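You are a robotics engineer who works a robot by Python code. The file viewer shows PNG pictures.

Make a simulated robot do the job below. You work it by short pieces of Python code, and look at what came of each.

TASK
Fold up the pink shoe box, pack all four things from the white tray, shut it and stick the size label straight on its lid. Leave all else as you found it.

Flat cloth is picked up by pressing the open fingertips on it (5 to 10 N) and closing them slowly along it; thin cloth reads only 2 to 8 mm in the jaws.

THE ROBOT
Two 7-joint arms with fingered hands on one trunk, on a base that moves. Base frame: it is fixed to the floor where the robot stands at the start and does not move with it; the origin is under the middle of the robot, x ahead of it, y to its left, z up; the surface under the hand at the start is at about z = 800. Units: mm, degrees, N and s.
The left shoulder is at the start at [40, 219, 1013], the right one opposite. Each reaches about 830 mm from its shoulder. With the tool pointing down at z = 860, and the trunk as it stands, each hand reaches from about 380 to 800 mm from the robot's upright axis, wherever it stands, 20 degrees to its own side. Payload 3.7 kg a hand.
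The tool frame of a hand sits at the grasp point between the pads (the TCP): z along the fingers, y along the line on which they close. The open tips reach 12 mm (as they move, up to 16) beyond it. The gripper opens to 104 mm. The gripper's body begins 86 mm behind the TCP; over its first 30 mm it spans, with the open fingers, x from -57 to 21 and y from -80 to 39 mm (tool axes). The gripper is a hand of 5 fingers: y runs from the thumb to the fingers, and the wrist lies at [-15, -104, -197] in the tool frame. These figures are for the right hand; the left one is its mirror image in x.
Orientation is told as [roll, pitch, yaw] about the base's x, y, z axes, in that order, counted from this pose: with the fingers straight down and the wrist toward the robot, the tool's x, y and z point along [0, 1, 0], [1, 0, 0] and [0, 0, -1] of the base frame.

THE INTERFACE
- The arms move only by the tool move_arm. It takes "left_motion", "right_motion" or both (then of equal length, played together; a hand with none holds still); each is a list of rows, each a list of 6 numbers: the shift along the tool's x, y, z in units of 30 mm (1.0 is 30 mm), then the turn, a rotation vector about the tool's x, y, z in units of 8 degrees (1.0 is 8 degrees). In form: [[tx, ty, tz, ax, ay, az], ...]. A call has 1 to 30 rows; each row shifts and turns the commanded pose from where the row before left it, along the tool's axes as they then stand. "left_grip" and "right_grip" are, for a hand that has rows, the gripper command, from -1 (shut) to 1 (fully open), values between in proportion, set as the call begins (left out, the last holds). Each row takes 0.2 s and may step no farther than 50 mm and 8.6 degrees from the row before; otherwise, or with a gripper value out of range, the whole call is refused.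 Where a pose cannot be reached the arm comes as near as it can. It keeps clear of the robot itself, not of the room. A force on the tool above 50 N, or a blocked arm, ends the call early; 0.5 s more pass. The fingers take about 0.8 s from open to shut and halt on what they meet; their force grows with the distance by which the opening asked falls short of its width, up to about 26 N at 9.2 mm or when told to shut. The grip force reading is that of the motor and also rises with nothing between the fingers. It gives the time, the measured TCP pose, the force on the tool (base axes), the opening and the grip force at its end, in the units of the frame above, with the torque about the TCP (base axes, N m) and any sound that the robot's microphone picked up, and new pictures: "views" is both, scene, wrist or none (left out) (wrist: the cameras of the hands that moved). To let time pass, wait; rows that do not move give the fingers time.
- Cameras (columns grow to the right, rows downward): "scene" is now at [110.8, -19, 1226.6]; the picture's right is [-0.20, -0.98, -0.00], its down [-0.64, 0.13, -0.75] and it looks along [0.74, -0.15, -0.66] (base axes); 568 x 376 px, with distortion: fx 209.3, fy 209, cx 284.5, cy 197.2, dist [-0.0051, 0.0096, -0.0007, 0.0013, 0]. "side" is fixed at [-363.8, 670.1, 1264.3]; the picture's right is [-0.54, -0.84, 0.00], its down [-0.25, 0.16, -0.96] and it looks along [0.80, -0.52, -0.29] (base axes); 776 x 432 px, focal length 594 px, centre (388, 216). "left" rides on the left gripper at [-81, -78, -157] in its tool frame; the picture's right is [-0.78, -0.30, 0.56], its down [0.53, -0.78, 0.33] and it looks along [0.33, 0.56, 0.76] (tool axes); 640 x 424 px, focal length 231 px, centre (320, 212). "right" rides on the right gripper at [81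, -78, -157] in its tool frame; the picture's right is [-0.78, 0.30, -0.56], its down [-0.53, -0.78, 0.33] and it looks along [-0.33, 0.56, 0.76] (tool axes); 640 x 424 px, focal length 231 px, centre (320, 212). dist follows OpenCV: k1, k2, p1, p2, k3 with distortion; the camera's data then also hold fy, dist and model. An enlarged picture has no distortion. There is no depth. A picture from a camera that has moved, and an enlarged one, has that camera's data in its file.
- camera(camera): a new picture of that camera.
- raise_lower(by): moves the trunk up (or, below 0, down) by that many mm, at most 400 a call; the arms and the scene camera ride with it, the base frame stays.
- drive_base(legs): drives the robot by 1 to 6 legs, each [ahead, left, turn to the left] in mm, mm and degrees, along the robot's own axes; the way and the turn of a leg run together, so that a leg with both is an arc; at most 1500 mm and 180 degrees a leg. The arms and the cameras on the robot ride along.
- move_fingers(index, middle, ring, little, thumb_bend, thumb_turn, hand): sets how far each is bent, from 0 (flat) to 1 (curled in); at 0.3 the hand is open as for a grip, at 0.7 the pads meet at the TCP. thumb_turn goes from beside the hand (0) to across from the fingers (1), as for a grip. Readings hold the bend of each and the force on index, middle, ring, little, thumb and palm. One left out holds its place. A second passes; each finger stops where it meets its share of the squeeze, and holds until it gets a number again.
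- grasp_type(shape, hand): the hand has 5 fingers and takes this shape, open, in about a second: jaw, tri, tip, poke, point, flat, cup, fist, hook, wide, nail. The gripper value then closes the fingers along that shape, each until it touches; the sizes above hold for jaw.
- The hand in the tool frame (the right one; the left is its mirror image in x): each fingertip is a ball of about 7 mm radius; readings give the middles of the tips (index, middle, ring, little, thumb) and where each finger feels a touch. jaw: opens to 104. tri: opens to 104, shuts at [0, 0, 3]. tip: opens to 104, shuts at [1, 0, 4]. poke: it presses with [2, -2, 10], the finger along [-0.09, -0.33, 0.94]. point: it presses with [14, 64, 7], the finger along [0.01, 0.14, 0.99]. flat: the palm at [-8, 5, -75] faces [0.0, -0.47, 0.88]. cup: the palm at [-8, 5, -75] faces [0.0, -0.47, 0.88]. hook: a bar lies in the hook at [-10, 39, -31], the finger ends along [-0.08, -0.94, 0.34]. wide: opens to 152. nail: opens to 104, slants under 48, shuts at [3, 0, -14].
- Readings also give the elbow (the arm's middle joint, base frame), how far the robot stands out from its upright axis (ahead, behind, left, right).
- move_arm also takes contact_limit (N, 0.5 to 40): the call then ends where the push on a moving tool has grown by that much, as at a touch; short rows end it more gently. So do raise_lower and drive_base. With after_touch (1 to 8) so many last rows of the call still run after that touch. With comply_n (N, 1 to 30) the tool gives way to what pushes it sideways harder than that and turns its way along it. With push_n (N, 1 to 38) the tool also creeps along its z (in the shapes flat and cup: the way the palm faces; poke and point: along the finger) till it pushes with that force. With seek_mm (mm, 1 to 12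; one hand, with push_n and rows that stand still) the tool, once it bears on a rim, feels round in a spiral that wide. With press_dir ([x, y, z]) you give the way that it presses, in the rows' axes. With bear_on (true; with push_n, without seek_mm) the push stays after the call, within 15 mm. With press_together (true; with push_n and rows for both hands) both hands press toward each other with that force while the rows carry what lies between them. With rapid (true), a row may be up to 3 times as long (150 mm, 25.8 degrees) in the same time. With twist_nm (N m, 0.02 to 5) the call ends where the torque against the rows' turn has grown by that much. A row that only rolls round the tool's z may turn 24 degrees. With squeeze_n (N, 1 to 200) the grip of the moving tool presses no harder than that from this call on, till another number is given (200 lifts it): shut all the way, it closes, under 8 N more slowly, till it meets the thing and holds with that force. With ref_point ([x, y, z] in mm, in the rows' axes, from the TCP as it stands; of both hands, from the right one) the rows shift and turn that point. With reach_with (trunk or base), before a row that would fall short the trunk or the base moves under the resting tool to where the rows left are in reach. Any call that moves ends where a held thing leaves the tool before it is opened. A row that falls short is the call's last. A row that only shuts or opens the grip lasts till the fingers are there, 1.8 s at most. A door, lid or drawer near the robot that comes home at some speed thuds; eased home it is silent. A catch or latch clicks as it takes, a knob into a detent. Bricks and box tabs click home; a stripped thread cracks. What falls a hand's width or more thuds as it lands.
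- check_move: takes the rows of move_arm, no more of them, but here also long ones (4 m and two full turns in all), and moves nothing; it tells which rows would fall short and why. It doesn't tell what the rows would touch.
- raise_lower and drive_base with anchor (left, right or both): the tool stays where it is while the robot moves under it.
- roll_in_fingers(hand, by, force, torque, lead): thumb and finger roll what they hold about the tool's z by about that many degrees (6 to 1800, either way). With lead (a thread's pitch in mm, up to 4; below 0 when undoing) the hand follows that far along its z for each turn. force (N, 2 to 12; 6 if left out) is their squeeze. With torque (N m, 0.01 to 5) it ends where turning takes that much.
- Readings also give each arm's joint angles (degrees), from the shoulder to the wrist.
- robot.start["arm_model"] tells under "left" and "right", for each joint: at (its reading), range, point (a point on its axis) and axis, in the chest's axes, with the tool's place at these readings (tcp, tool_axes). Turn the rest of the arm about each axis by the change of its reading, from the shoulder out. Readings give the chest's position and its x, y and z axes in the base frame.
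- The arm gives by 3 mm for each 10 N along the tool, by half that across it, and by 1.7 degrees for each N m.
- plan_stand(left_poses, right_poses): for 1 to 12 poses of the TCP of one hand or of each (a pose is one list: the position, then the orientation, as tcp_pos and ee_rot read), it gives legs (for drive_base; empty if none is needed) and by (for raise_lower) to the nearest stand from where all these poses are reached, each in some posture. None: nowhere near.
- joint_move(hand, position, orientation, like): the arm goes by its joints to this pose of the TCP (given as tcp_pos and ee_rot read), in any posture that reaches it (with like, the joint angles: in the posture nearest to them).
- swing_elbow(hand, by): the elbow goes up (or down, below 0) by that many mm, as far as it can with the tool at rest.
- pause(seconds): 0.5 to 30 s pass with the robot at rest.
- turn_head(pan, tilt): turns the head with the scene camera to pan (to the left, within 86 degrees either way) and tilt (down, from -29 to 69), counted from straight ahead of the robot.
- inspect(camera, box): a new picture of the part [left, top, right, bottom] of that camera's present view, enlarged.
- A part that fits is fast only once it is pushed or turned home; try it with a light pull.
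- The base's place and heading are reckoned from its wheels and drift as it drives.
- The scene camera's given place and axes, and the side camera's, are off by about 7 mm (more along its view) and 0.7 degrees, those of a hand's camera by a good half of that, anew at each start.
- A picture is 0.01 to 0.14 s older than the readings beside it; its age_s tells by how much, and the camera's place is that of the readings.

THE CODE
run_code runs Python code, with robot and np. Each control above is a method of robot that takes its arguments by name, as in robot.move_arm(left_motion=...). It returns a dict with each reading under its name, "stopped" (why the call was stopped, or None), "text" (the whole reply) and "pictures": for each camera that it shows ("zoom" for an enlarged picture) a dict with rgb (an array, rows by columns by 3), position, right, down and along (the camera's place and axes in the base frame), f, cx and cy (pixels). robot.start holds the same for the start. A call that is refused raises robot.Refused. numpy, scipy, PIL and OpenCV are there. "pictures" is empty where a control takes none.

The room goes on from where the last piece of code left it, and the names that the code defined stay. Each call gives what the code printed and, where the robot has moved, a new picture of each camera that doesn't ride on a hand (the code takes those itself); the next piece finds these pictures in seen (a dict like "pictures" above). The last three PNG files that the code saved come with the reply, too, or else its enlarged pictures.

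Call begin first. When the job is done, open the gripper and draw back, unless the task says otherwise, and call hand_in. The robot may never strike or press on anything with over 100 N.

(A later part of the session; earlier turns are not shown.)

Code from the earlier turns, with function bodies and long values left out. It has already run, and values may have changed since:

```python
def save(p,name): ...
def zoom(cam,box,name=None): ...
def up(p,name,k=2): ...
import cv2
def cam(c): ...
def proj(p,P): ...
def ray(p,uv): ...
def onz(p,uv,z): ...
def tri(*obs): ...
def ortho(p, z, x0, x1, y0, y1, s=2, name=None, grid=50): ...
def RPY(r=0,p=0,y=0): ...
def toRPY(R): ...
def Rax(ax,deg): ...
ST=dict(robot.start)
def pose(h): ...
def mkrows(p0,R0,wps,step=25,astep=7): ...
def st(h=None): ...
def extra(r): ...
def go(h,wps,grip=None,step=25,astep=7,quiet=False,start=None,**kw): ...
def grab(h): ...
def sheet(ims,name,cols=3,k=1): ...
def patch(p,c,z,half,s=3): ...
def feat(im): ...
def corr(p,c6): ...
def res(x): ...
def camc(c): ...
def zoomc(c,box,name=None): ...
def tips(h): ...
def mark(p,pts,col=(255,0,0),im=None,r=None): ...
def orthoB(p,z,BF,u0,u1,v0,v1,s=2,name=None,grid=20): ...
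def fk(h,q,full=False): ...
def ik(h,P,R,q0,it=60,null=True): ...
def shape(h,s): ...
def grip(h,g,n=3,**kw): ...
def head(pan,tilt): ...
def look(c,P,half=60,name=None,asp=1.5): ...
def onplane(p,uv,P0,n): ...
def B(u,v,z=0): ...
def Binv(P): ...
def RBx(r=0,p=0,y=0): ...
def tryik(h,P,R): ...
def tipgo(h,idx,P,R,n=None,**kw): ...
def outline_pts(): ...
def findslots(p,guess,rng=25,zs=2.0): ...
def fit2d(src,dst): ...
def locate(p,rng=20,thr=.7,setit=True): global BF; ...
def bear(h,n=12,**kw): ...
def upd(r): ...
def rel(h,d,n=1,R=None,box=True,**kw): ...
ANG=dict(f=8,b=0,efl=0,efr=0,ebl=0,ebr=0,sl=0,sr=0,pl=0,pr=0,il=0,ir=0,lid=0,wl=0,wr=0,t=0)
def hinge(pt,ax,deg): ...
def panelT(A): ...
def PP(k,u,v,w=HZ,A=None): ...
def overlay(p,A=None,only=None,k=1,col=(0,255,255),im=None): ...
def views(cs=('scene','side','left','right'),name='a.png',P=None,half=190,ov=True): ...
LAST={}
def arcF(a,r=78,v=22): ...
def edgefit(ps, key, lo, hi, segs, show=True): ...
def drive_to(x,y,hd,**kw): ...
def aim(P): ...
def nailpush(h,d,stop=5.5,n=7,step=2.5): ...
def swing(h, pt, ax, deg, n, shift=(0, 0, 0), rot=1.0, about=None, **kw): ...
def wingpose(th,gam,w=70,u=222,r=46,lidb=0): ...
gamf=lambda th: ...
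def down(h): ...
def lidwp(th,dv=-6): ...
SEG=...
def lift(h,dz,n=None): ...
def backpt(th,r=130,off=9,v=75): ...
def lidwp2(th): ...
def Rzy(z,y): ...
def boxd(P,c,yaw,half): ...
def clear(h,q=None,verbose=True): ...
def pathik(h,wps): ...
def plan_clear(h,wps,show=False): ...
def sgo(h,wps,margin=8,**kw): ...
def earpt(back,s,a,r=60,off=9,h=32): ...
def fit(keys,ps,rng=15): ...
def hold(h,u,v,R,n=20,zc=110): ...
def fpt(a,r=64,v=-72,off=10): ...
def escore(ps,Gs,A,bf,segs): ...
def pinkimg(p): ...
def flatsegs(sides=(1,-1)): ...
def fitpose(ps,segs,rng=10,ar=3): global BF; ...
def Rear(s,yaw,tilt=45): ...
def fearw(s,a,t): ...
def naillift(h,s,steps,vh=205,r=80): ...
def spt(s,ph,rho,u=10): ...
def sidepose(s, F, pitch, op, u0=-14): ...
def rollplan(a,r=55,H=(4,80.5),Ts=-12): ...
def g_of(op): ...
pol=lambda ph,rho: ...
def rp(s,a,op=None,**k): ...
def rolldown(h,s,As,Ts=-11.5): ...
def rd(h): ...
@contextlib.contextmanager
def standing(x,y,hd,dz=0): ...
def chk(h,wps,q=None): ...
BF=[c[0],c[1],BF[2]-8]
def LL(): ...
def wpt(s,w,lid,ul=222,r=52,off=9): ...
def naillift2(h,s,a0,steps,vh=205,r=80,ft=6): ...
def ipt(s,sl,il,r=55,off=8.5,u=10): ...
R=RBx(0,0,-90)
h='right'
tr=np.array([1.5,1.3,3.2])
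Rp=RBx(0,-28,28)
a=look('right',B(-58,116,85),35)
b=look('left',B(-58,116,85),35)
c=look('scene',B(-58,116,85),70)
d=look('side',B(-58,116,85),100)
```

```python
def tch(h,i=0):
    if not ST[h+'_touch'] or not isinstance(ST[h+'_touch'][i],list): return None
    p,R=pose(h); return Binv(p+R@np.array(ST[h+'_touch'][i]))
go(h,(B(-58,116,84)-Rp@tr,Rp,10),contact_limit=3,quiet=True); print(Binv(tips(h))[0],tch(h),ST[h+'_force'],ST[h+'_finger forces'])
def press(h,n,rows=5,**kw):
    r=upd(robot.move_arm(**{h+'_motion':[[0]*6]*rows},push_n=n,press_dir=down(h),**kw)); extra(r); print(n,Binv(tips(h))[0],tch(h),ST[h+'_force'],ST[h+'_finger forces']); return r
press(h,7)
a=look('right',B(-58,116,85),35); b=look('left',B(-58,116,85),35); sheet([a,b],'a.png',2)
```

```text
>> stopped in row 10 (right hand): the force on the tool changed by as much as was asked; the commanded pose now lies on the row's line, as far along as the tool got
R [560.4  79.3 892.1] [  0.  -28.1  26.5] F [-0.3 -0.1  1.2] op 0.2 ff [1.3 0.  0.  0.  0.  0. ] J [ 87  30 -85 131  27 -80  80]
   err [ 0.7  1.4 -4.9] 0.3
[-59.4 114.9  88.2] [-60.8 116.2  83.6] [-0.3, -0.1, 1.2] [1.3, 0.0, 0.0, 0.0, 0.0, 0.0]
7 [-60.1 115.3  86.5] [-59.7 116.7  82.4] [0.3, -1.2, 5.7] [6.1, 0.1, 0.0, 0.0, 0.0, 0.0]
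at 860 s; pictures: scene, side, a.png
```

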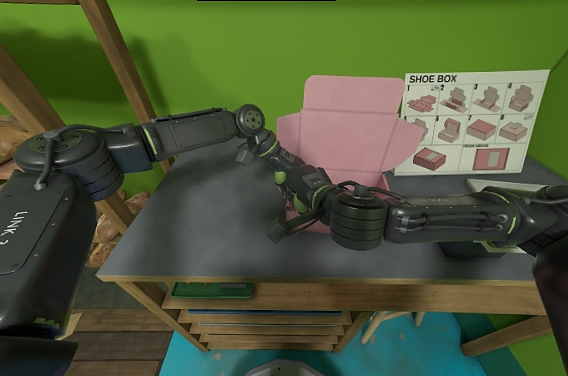

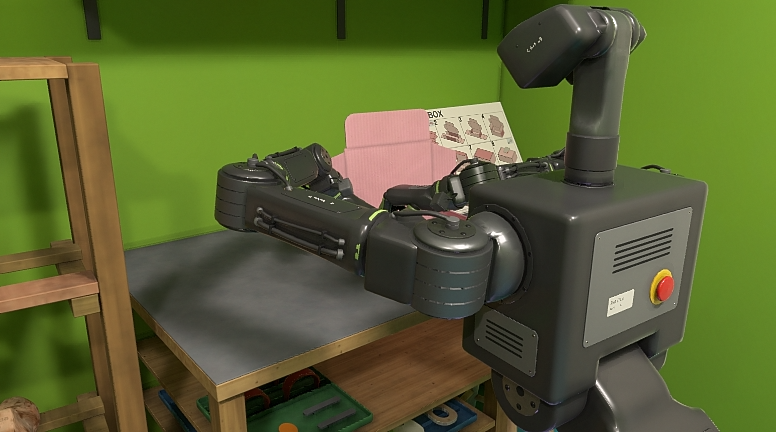

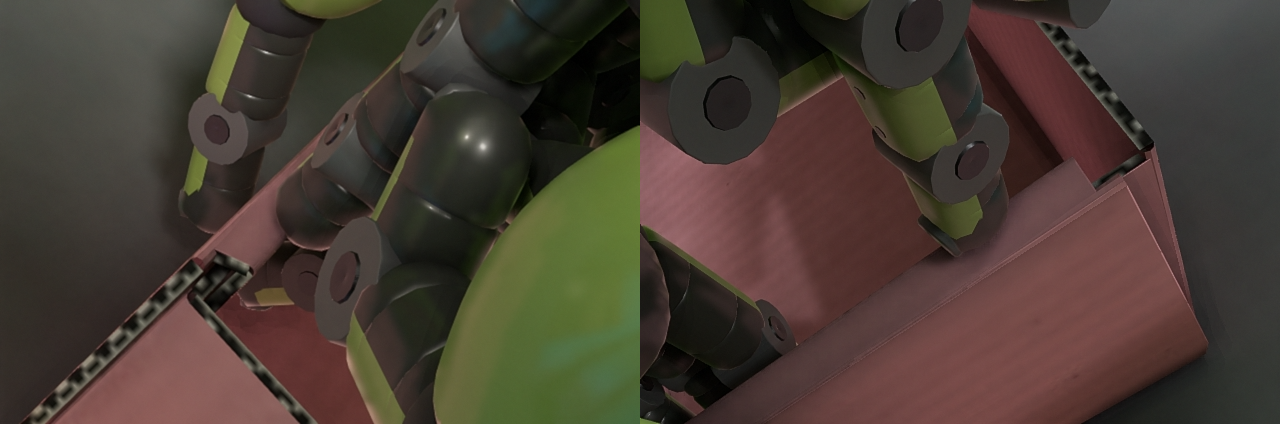

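```python
p,R=pose(h); go(h,(p+Rax('z',BF[2])@np.array([0,2.0,0]),R,2),push_n=4,press_dir=down(h),quiet=True); print(Binv(tips(h))[0],tch(h))
press(h,12); r=press(h,18,bear_on=True)
rd('left')
a=look('right',B(-58,116,85),35); b=look('left',B(-58,116,85),35); c=look('right',B(-20,112,5),45); sheet([a,b,c],'a.png',2)
```

```text
[-59.  115.   86.5] [-58.6 116.3  80.9]
12 [-59.9 116.4  86.8] [-57.2 117.9  80.3] [-2.1, -3.0, 12.3] [12.5, 0.0, 0.0, 0.0, 0.0, 0.1]
18 [-59.5 118.9  86. ] [-57.1 120.2  80.3] [-1.5, -2.2, 16.9] [18.5, 0.1, 0.1, 0.0, 0.1, 0.0]
8.2 [ 21.8 109.4  25.2] [ 10.  130.3  27. ] [0.9, 1.6, -0.8] [5.2, 0.7, 0.8, 0.0, 8.6, 0.1]
at 864 s; pictures: scene, side, a.png
```

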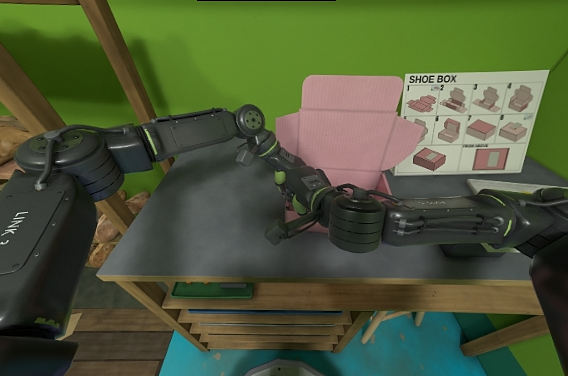

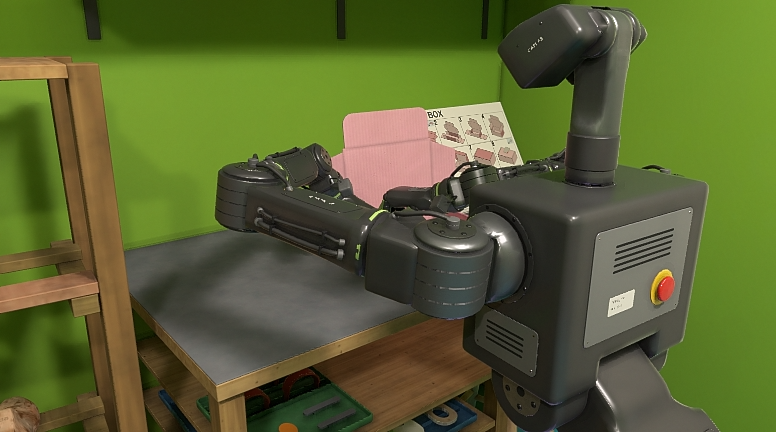

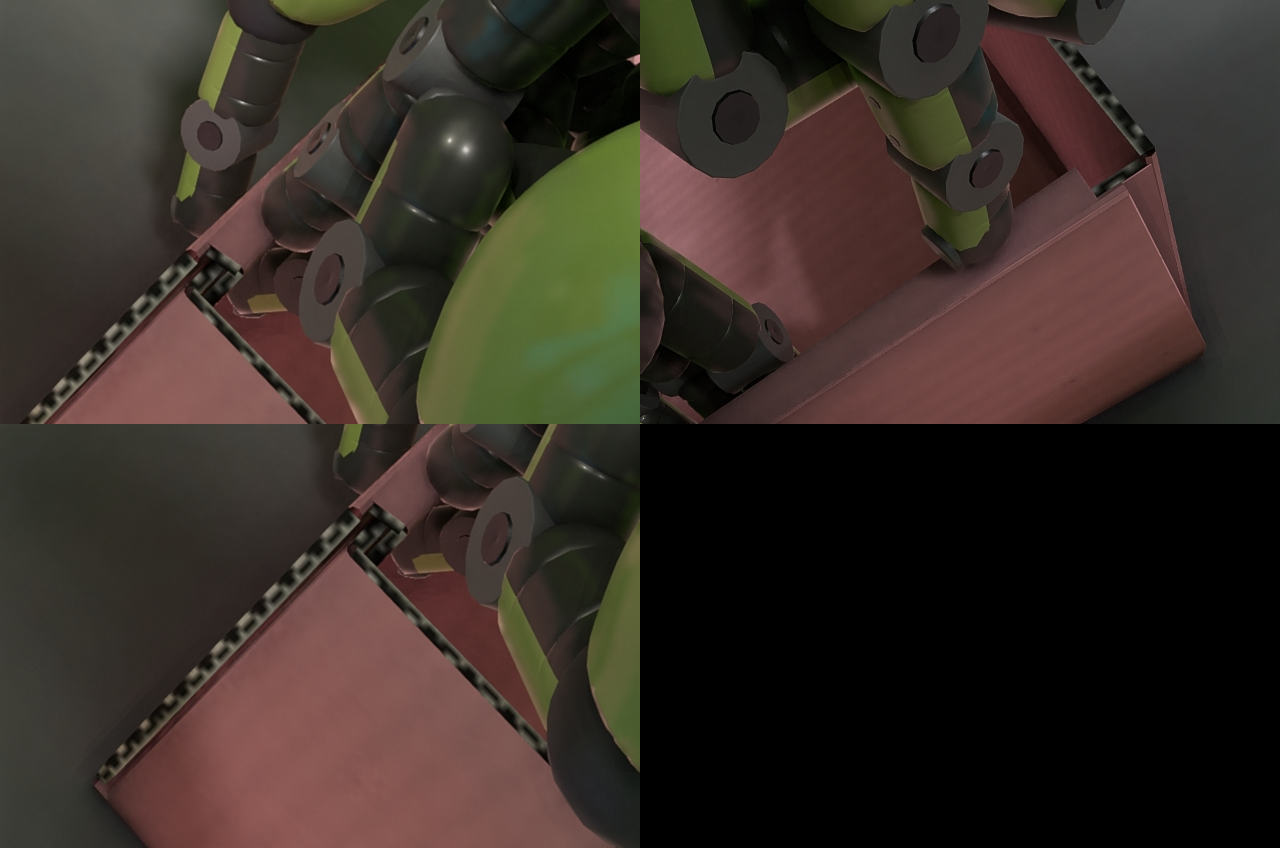

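```python
for op in (9,12,16,22):
    r=grip('left',g_of(op),3); rd('left')
print(Binv(tips(h))[0],tch(h),ST[h+'_force'])
a=look('right',B(-58,116,85),35); b=look('left',B(-58,116,85),35); sheet([a,b],'a.png',2)
```

```text
>> heard: click, click
9.4 [ 19.  109.3  25.5] [  7.9 133.   28.1] [-0.7, 1.9, 0.0] [0.1, 0.2, 0.0, 0.0, 1.7, 0.0]
11.9 [ 19.8 107.7  25.2] [  8.  133.1  27.8] [1.5, 1.0, -0.8] [0.0, 0.0, 0.0, 0.1, 1.3, 0.0]
15.1 [ 19.6 106.1  25.4] [  7.7 133.6  27.6] [-0.2, 0.4, -0.1] [0.0, 0.0, 0.1, 0.0, 0.2, 0.0]
21.3 [ 19.7 102.5  25.3] [  7.4 138.3  26.5] [-0.1, 0.2, -0.5] [0.0, 0.0, 0.0, 0.0, 0.1, 0.0]
[-57.5 118.8  85. ] [-55.8 121.3  80.3] [-4.6, -2.4, 17.0]
at 868 s; pictures: scene, side, a.png
```

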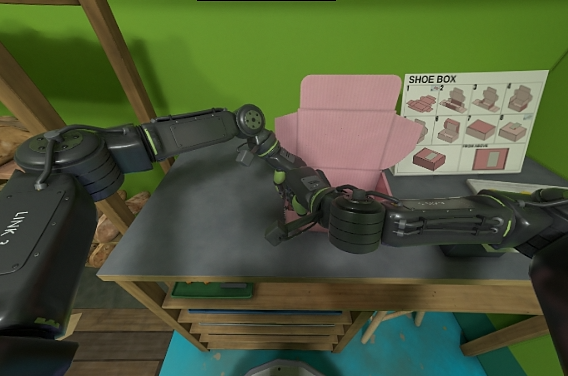

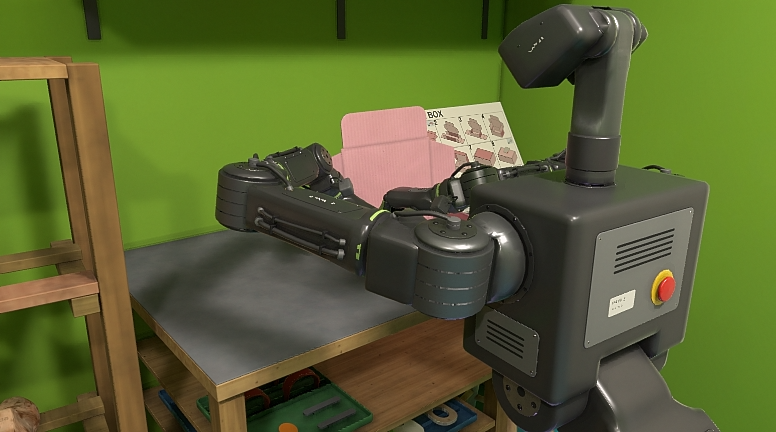

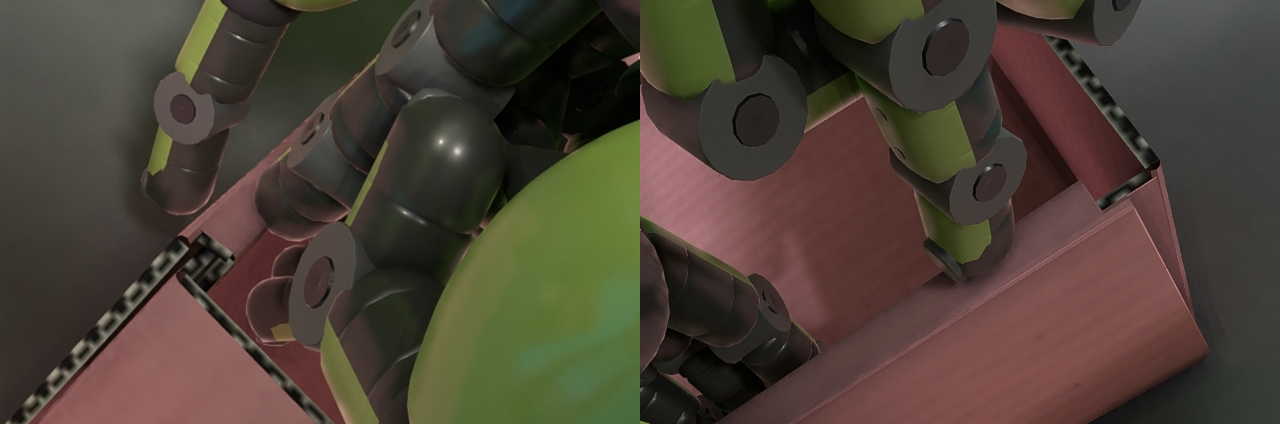

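```python
r=upd(robot.pause(seconds=4)); extra(r)
lift('right',50); rd('left')
Rp2=RBx(0,-10,60)
sgo('right',(B(-30,-60,160),Rp2)); rd('left')
grip('left',g_of(45),2); p,R=pose('left'); sgo('left',[(p+[0,0,110],R),(B(-40,230,160),RBx(0,0,-60))])
ANG.update(sl=90,pl=90,il=90,efl=90,ebl=90,efr=90,ebr=90)
a=look('right',B(-41,116,3),30); b=look('right',B(41,116,3),30); c=look('left',B(-41,-116,3),30); d=look('left',B(41,-116,3),30)
sheet([a,b,c,d],'b.png',2)
aim(B(0,0,60)); views(P=B(0,0,80),half=170)
```

```text
R [559.8  82.5 899.7] [ -0.1 -28.2  26.8] F [ 0.4 -0.1 -0.6] op 0.2 ff [0.  0.  0.  0.1 0.  0. ] J [ 87  29 -83 130  28 -80  79]
   err [-0.1  0.1 10.5] 0.8
21.4 [ 21.1 103.1  23.8] [  8.9 138.9  25. ] [-0.1, -0.9, -0.4] [0.0, 0.0, 0.0, 0.1, 0.0, 0.0]
21.4 [ 21.5 102.   25. ] [  9.2 137.8  26.2] [-0.2, 0.4, -0.5] [0.0, 0.0, 0.0, 0.0, 0.0, 0.0]
at 882 s; pictures: scene, side, b.png, a.png
```

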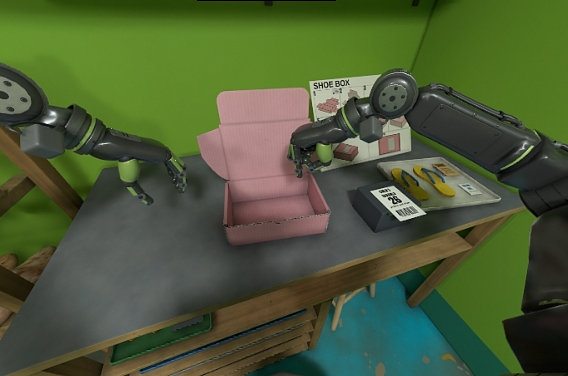

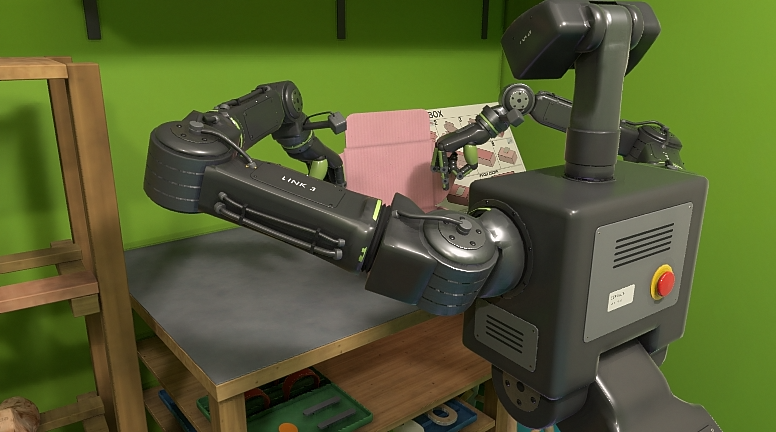

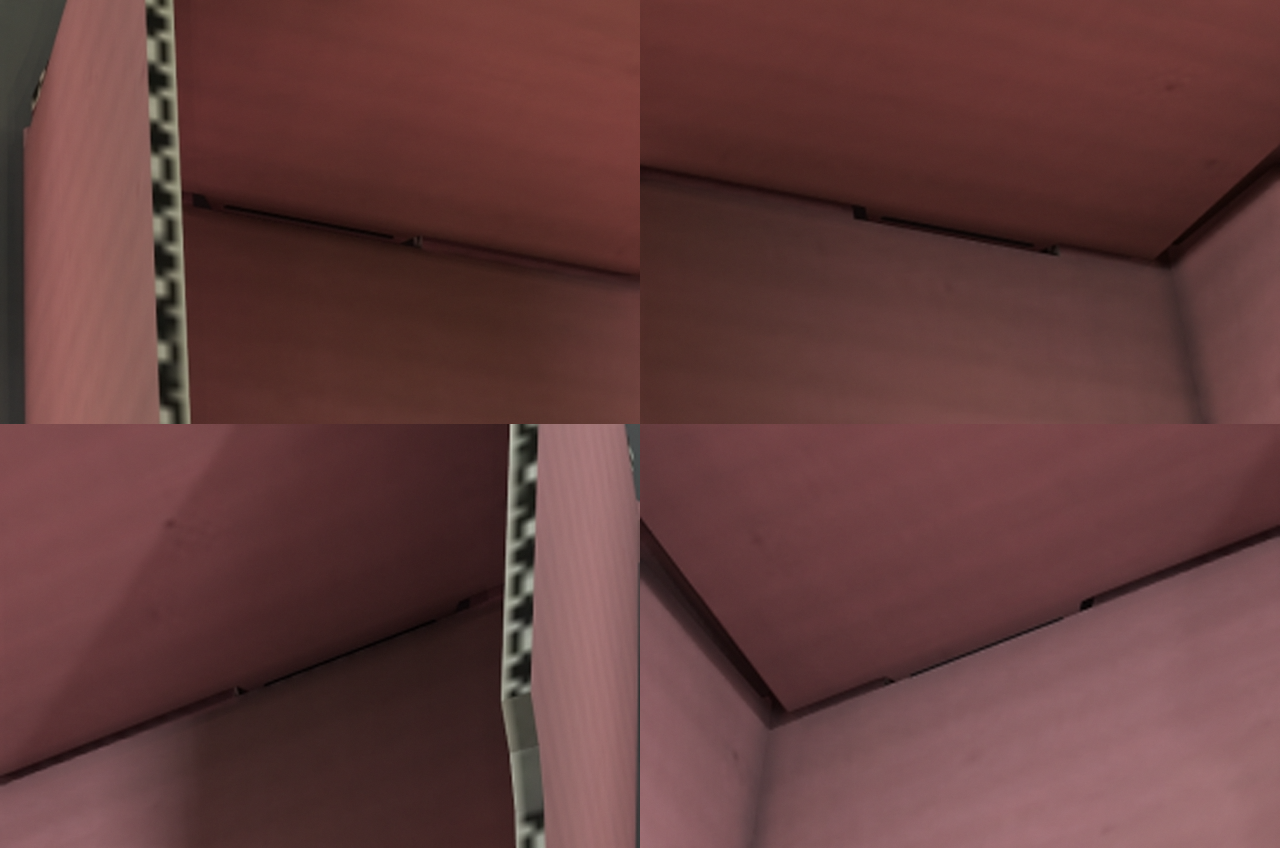

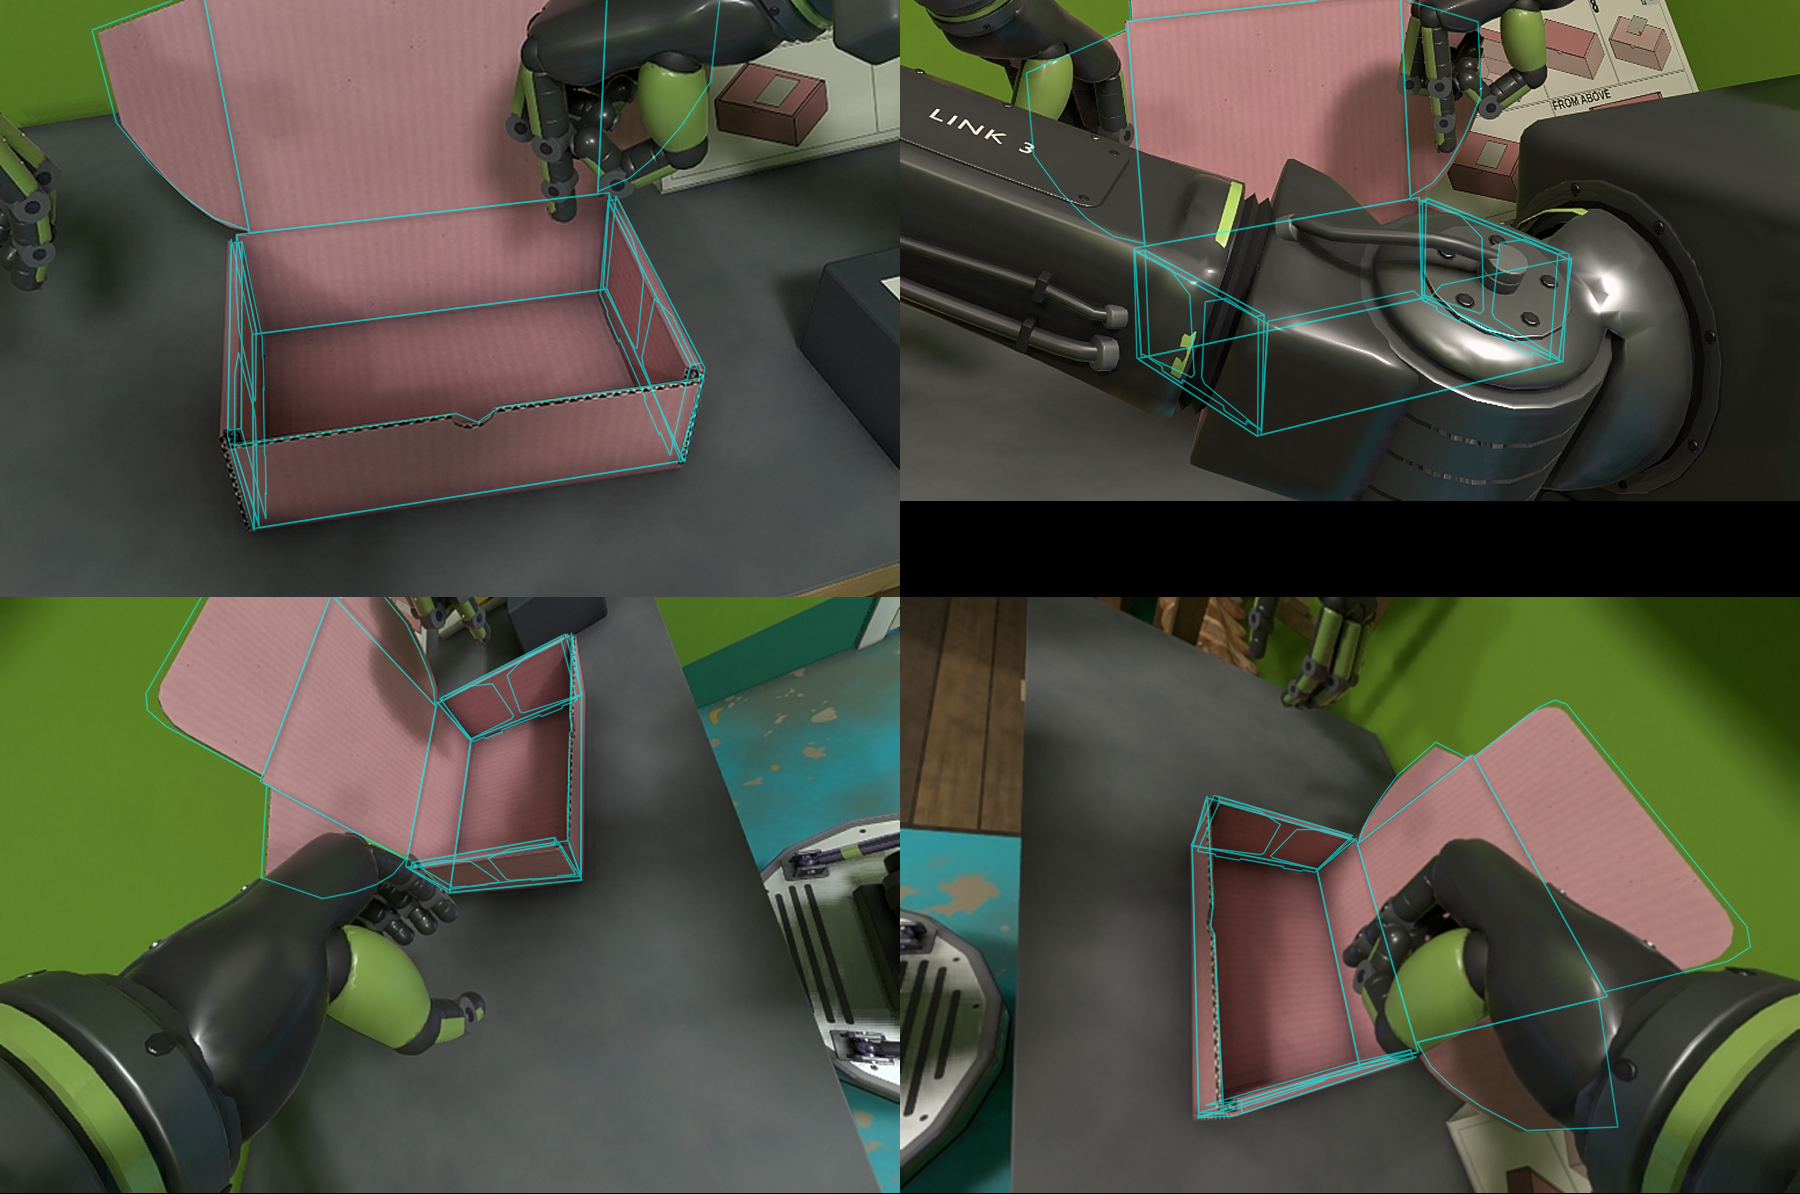

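```python
fitpose([LAST['scene'],LAST['left'],LAST['right']],SEG['f']+SEG['b']+SEG['lid'],rng=4,ar=1.5)
before=[look('right',B(-41,116,3),22),look('right',B(41,116,3),22)]
h='left'; shape(h,'poke'); tp=np.array(ST[h+'_fingertips'][0]); Rp=RBx(0,-10,-25)
sgo(h,[(B(-25,117,140)-Rp@tp,Rp),(B(-25,117,100)-Rp@tp,Rp)])
go(h,(B(-25,117,84)-Rp@tp,Rp,8),contact_limit=3,quiet=True); print(Binv(tips(h))[0],tch(h),ST[h+'_force'])
press(h,8)
a=look('right',B(-25,116,85),35); b=look('scene',B(-25,116,85),35); sheet([a,b],'a.png',2)
```

```text
BF [617.4 -39.7   0.4] was [618.4 -33.9  -1.2] 301 471
[-45.6 121.9  87.6] [-40.4 125.2  80.6] [-0.6, -1.1, 1.1]
8 [-45.1 121.5  84.9] [-39.8 124.   79.3] [-0.8, -0.7, 6.9] [6.5, 0.1, 0.0, 0.0, 0.0, 0.1]
at 889 s; pictures: scene, side, a.png
```

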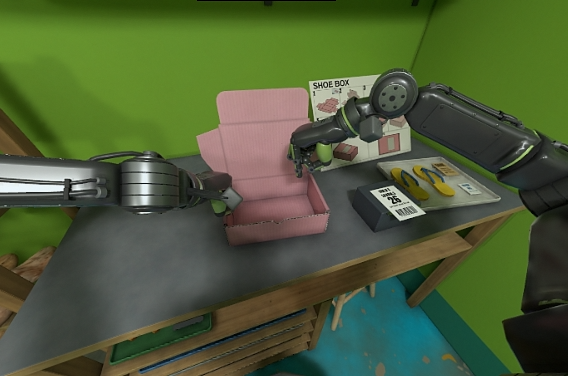

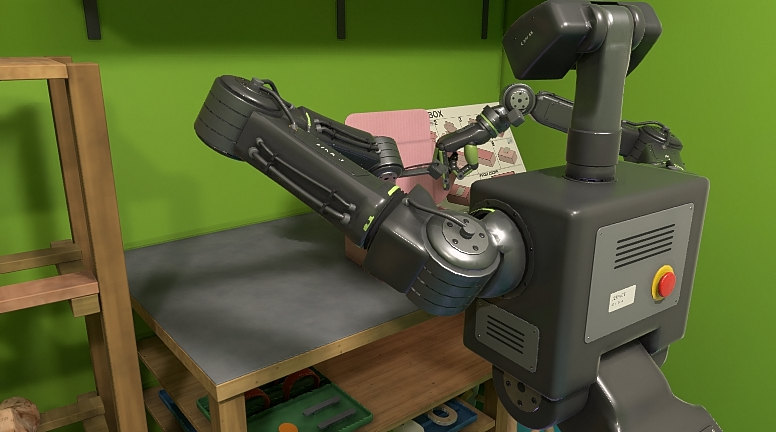

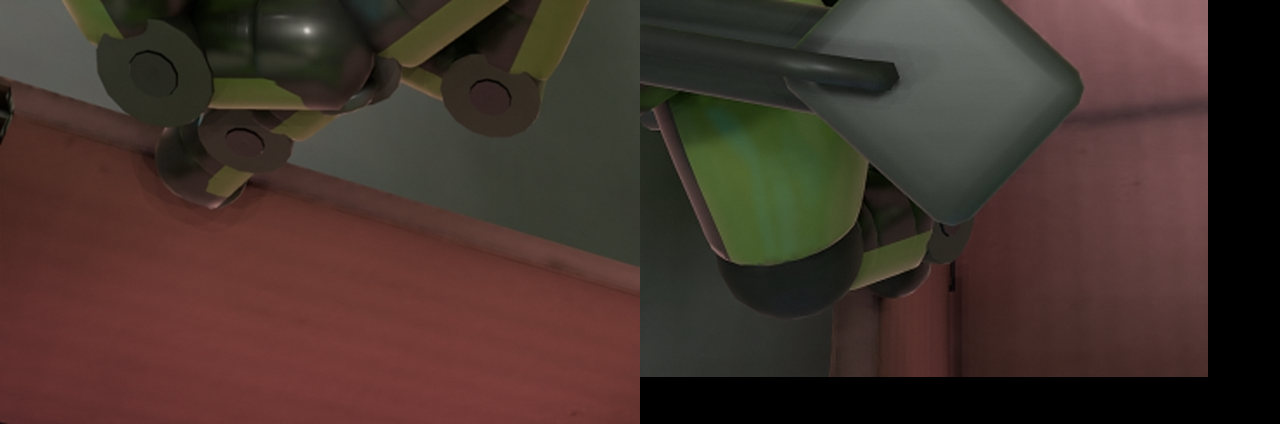

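```python
p,R=pose(h); go(h,(p+[0,0,30],R,3),quiet=True); sgo(h,(B(-40,230,160),RBx(0,0,-60)))
tp=np.array(ST[h+'_fingertips'][0]); print(tp)
print(SEG['f'],SEG['b'],SEG['lid'],SEG['sl'],SEG['wr'])
BF=[618.4,-33.9,-1.2]
views(P=B(0,0,80),half=130)
```

```text
L [580.5  84.  915.3] [  0.1 -10.2 -24.2] F [1.  0.5 0.5] op 0.0 ff [0.1 0.  0.1 0.  0.1 0.1] J [ 127   32 -116  119   68  -49   75]
   err [-1.9 -2.5  2.9] 0.3
[-4.2 -9.  -1.5]
[('f', ((-157, 20), (-157, 118))), ('f', ((-157, -20), (-157, -118))), ('efl', ((-139, 195), (-85, 195))), ('efr', ((-139, -195), (-85, -195)))] [('ebl', ((139, 195), (85, 195))), ('ebr', ((139, -195), (85, -195))), ('ebr', ((155, -122), (152, -169))), ('ebl', ((155, 122), (152, 169)))] [('t', ((385, -95), (385, 95))), ('t', ((315, 109), (370, 109))), ('t', ((315, -109), (370, -109))), ('wr', ((227, -182), (282, -182))), ('wr', ((282, -182), (306, -112)))] [('sl', ((-80, 126), (-81, 200))), ('sl', ((80, 126), (81, 200)))] [('wr', ((227, -182), (282, -182))), ('wr', ((200, -166), (227, -182))), ('wr', ((282, -182), (306, -112)))]
at 892 s; pictures: scene, side, a.png
```

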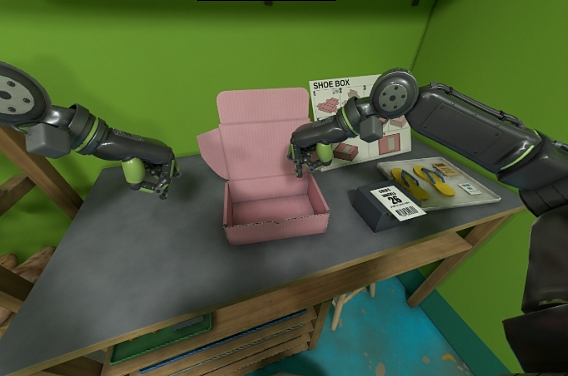

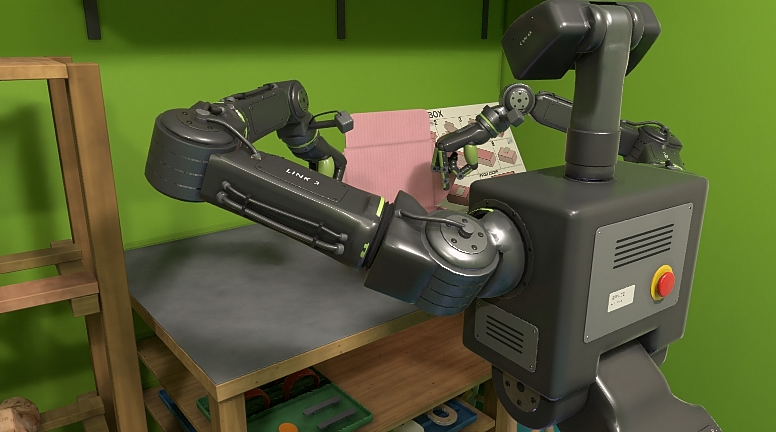

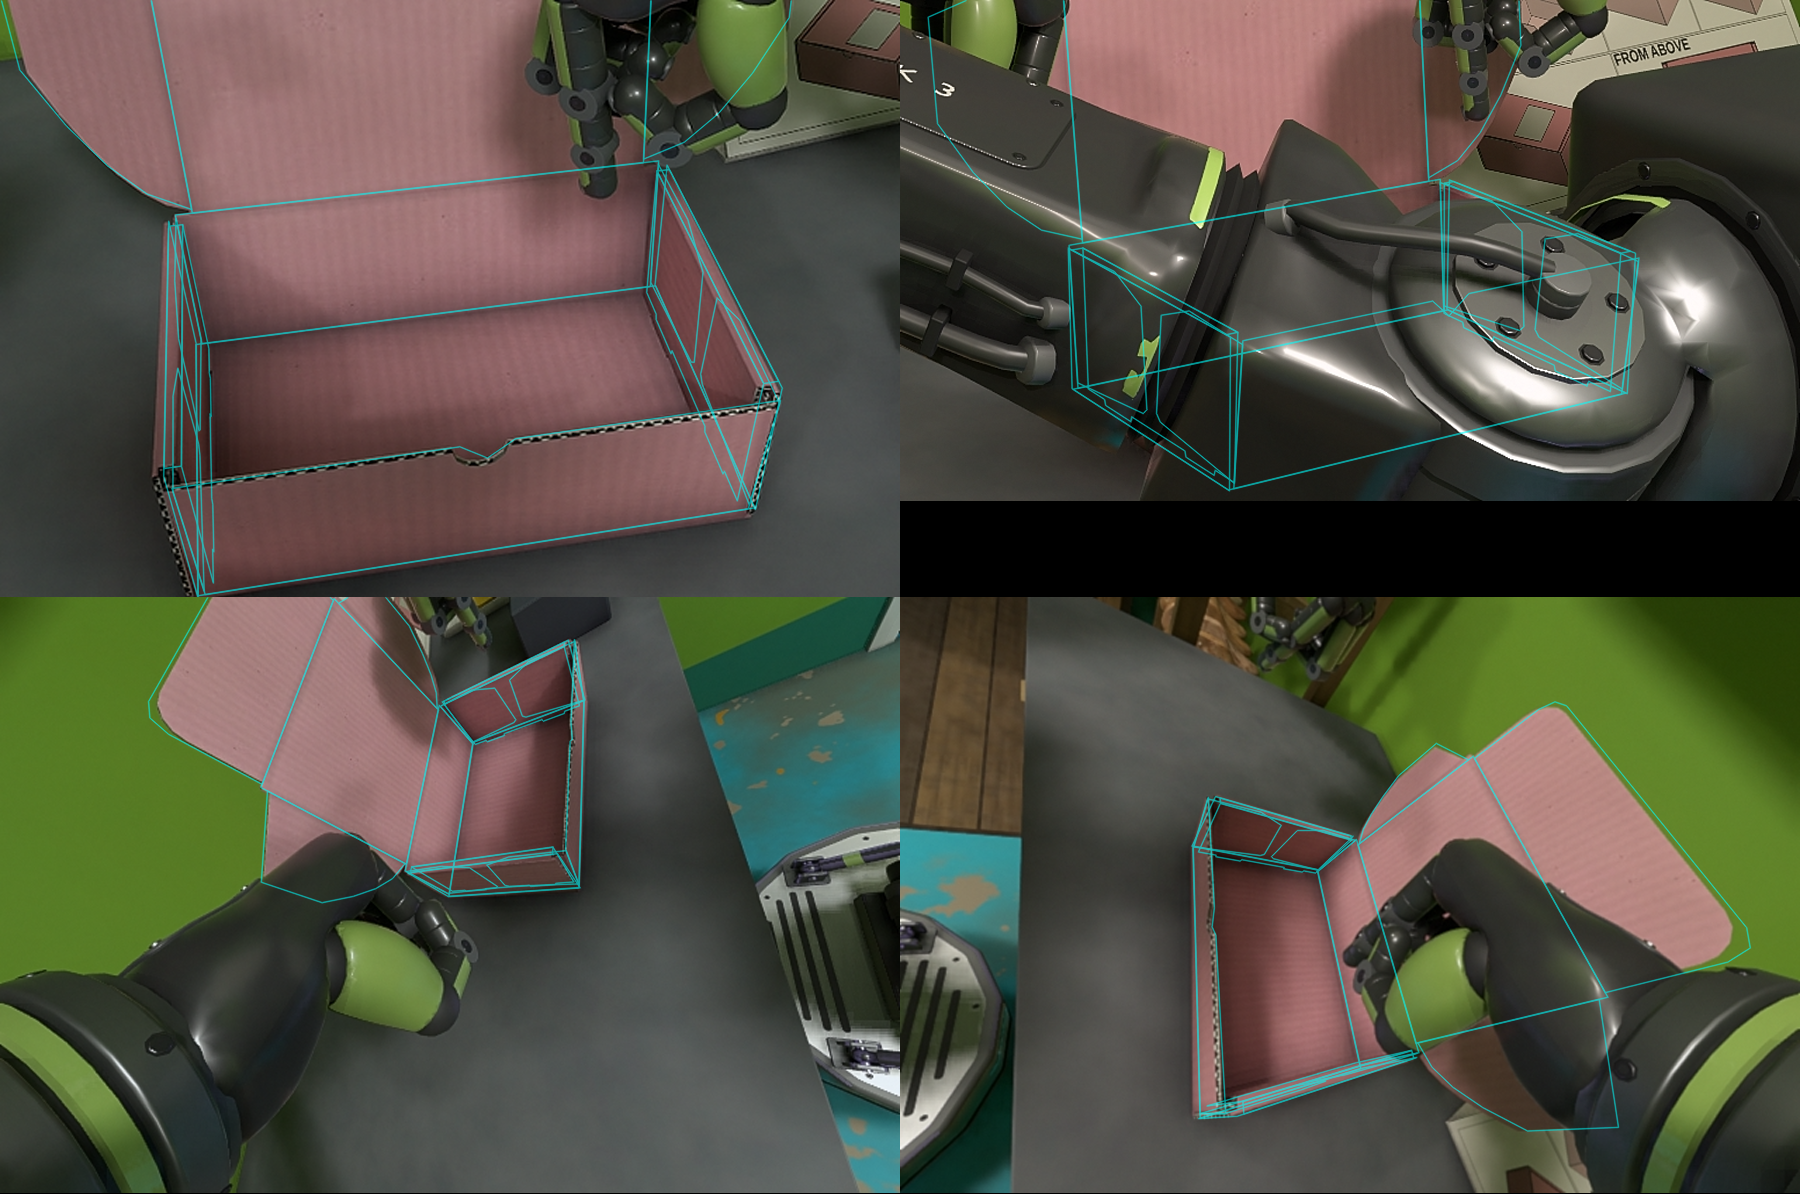

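```python
BF=[618.2,-32.6,-1.2]
shape(h,'jaw'); grip(h,1,3); shape(h,'poke'); upd(robot.pause(seconds=.6)); tp=np.array(ST[h+'_fingertips'][0]); print(ST[h+'_fingertips'])
Rp=RBx(0,-10,-25)
sgo(h,[(B(-25,117.5,140)-Rp@tp,Rp),(B(-25,117.5,100)-Rp@tp,Rp)])
go(h,(B(-25,117.5,84)-Rp@tp,Rp,8),contact_limit=3,quiet=True); print(Binv(tips(h))[0],tch(h),ST[h+'_force'])
press(h,8)
a=look('right',B(-25,116,85),35); b=look('left',B(-25,116,85),35); sheet([a,b],'a.png',2)
```

```text
[[-1.7, 1.4, 3.3], [9.3, -3.0, -47.3], [24.7, -6.6, -55.3], [36.7, -8.0, -61.5], [-6.1, -3.7, -40.7]]
  >> stopped in row 8 (left hand): the force on the tool changed by as much as was asked; the commanded pose now lies on the row's line, as far along as the tool got
[-24.3 117.8  87.1] [-22.3 119.8  80.4] [0.3, 0.1, 0.5]
8 [-25.3 118.4  86.3] [-20.8 118.6  80.3] [-0.2, -0.5, 6.9] [7.4, 0.1, 0.0, 0.1, 0.0, 0.0]
at 902 s; pictures: scene, side, a.png
```

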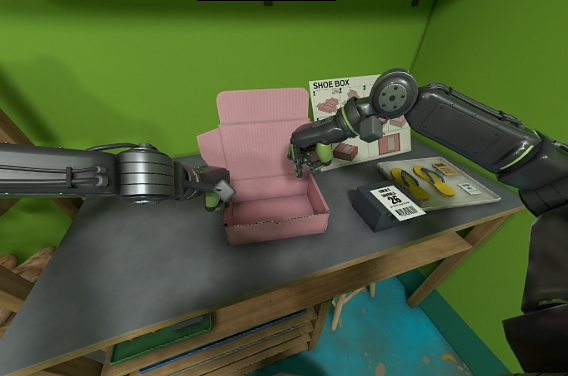

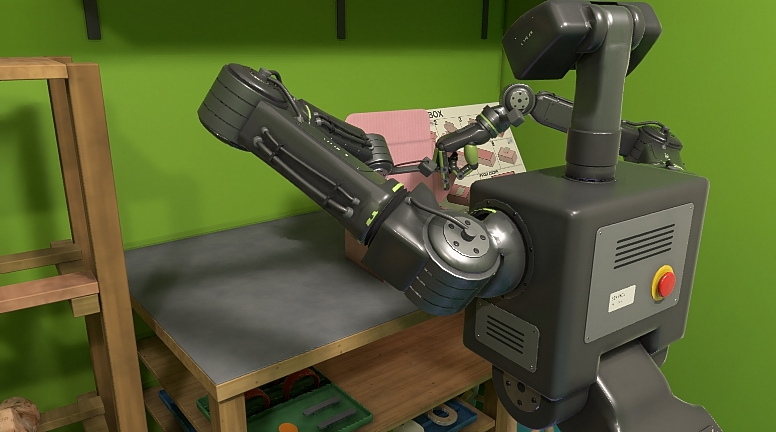

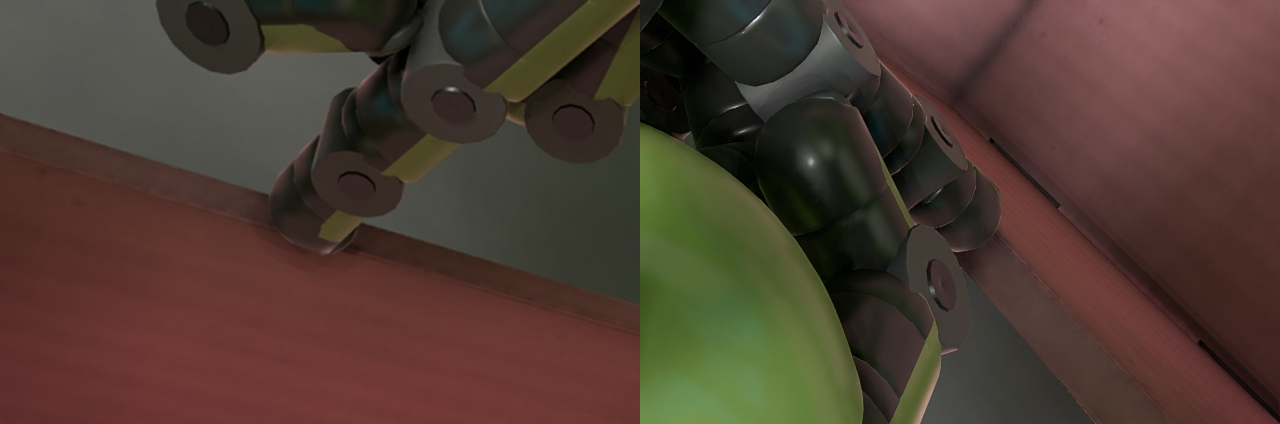

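```python
press(h,14); press(h,20,bear_on=True)
r=upd(robot.pause(seconds=15)); extra(r); print(Binv(tips(h))[0],tch(h),ST[h+'_force'])
during=[look('right',B(-41,116,3),22),look('right',B(41,116,3),22)]
lift(h,50)
upd(robot.pause(seconds=2))
after=[look('right',B(-41,116,3),22),look('right',B(41,116,3),22)]
sheet([before[0],during[0],after[0],before[1],during[1],after[1]],'a.png',3)
```

```text
14 [-25.1 116.3  87.1] [-19.3 116.5  81.5] [-0.9, 0.8, 14.7] [14.5, 0.0, 0.0, 0.1, 0.0, 0.0]
20 [-24.7 116.   87. ] [-18.9 117.   80.6] [-1.0, 1.4, 21.3] [21.1, 0.1, 0.0, 0.0, 0.1, 0.0]
[-24.8 115.6  87.9] [-20.  117.3  80.1] [-1.8, -1.2, 19.8]
L [595.8  87.8 900.6] [  0.  -10.1 -26.3] F [ 0.3  0.1 -0.6] op 0.2 ff [0.  0.  0.1 0.  0.  0. ] J [ 128   30 -122  116   67  -42   74]
   err [-0.1 -1.9 12.3] 1.2
at 923 s; pictures: scene, side, a.png
```

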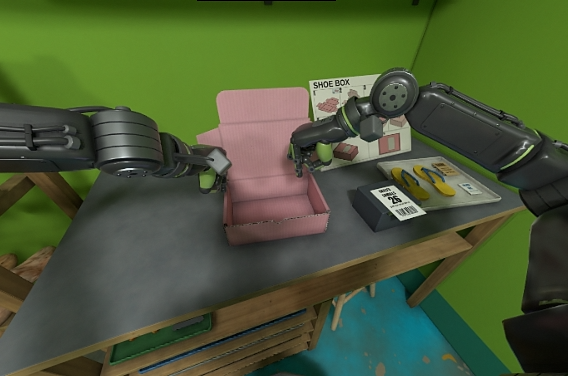

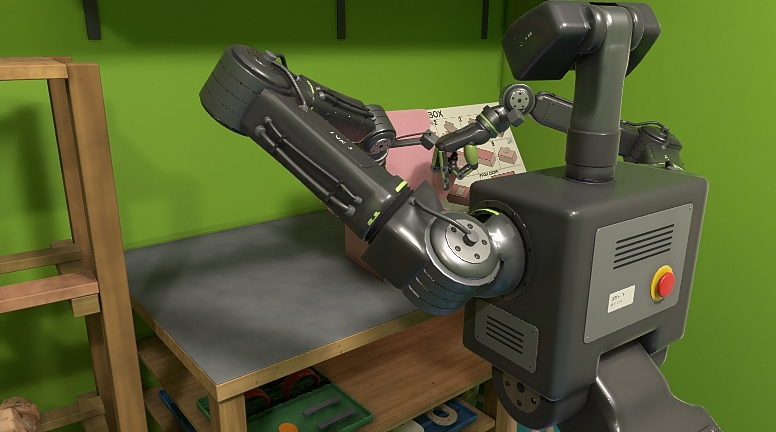

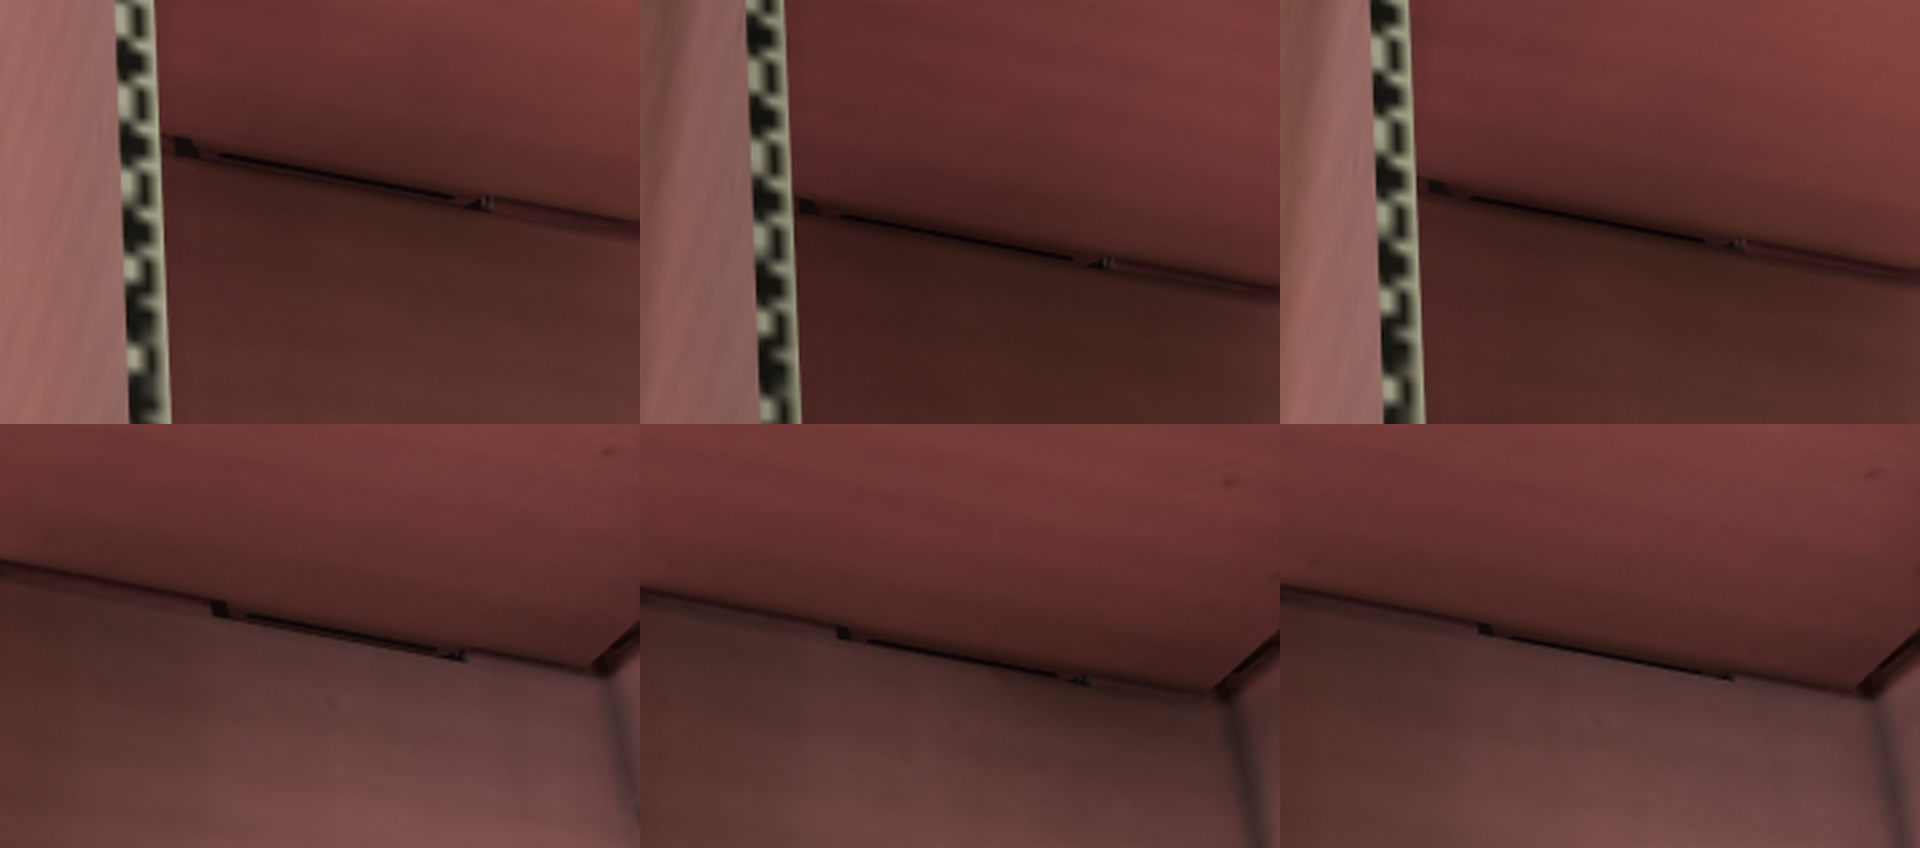

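```python
sgo('left',(np.array([500,260,1000.]),RPY(0,0,-40)))
shape('right','jaw'); sgo('right',(np.array([520,-150,1000.]),RPY(0,0,40)))
drive_to(140,-170,0); clear('left'); clear('right'); st()
aim([680,-590,810])
p=look('scene',[680,-590,810],150); LAST['scene']=p
sheet([cv2.resize(p['rgb'],None,fx=2.5,fy=2.5,interpolation=cv2.INTER_CUBIC)],'a.png',1)
```

```text
base [141.2, -163.4, 0.3] out [486.0, 420.0, 570.0, 570.0]
left clear [(199, 'fore', 'shelf'), (206, 'wrist', 'shelf'), (256, 'upper', 'table')] elbow [ 273.  336. 1132.]
right clear [(105, 'upper', 'rwall'), (112, 'fore', 'rwall'), (189, 'wrist', 'disp')] elbow [ 322. -660. 1066.]
L [ 536.    42.9 1000.5] [ -0.1   0.  -41.2] F [-0.4 -0.4  0. ] op 0.2 ff [0.  0.  0.  0.1 0.  0. ] J [ 145   64 -116  118  114  -65   10]
R [ 546.2 -369.5  998.9] [-0.2 -0.2 38.3] F [-0.2  0.2  0.5] op 99.1 ff [0.  0.  0.1 0.  0.  0.1] J [109  65 -73 118 102 -80  19]
at 932 s; pictures: scene, side, a.png
```

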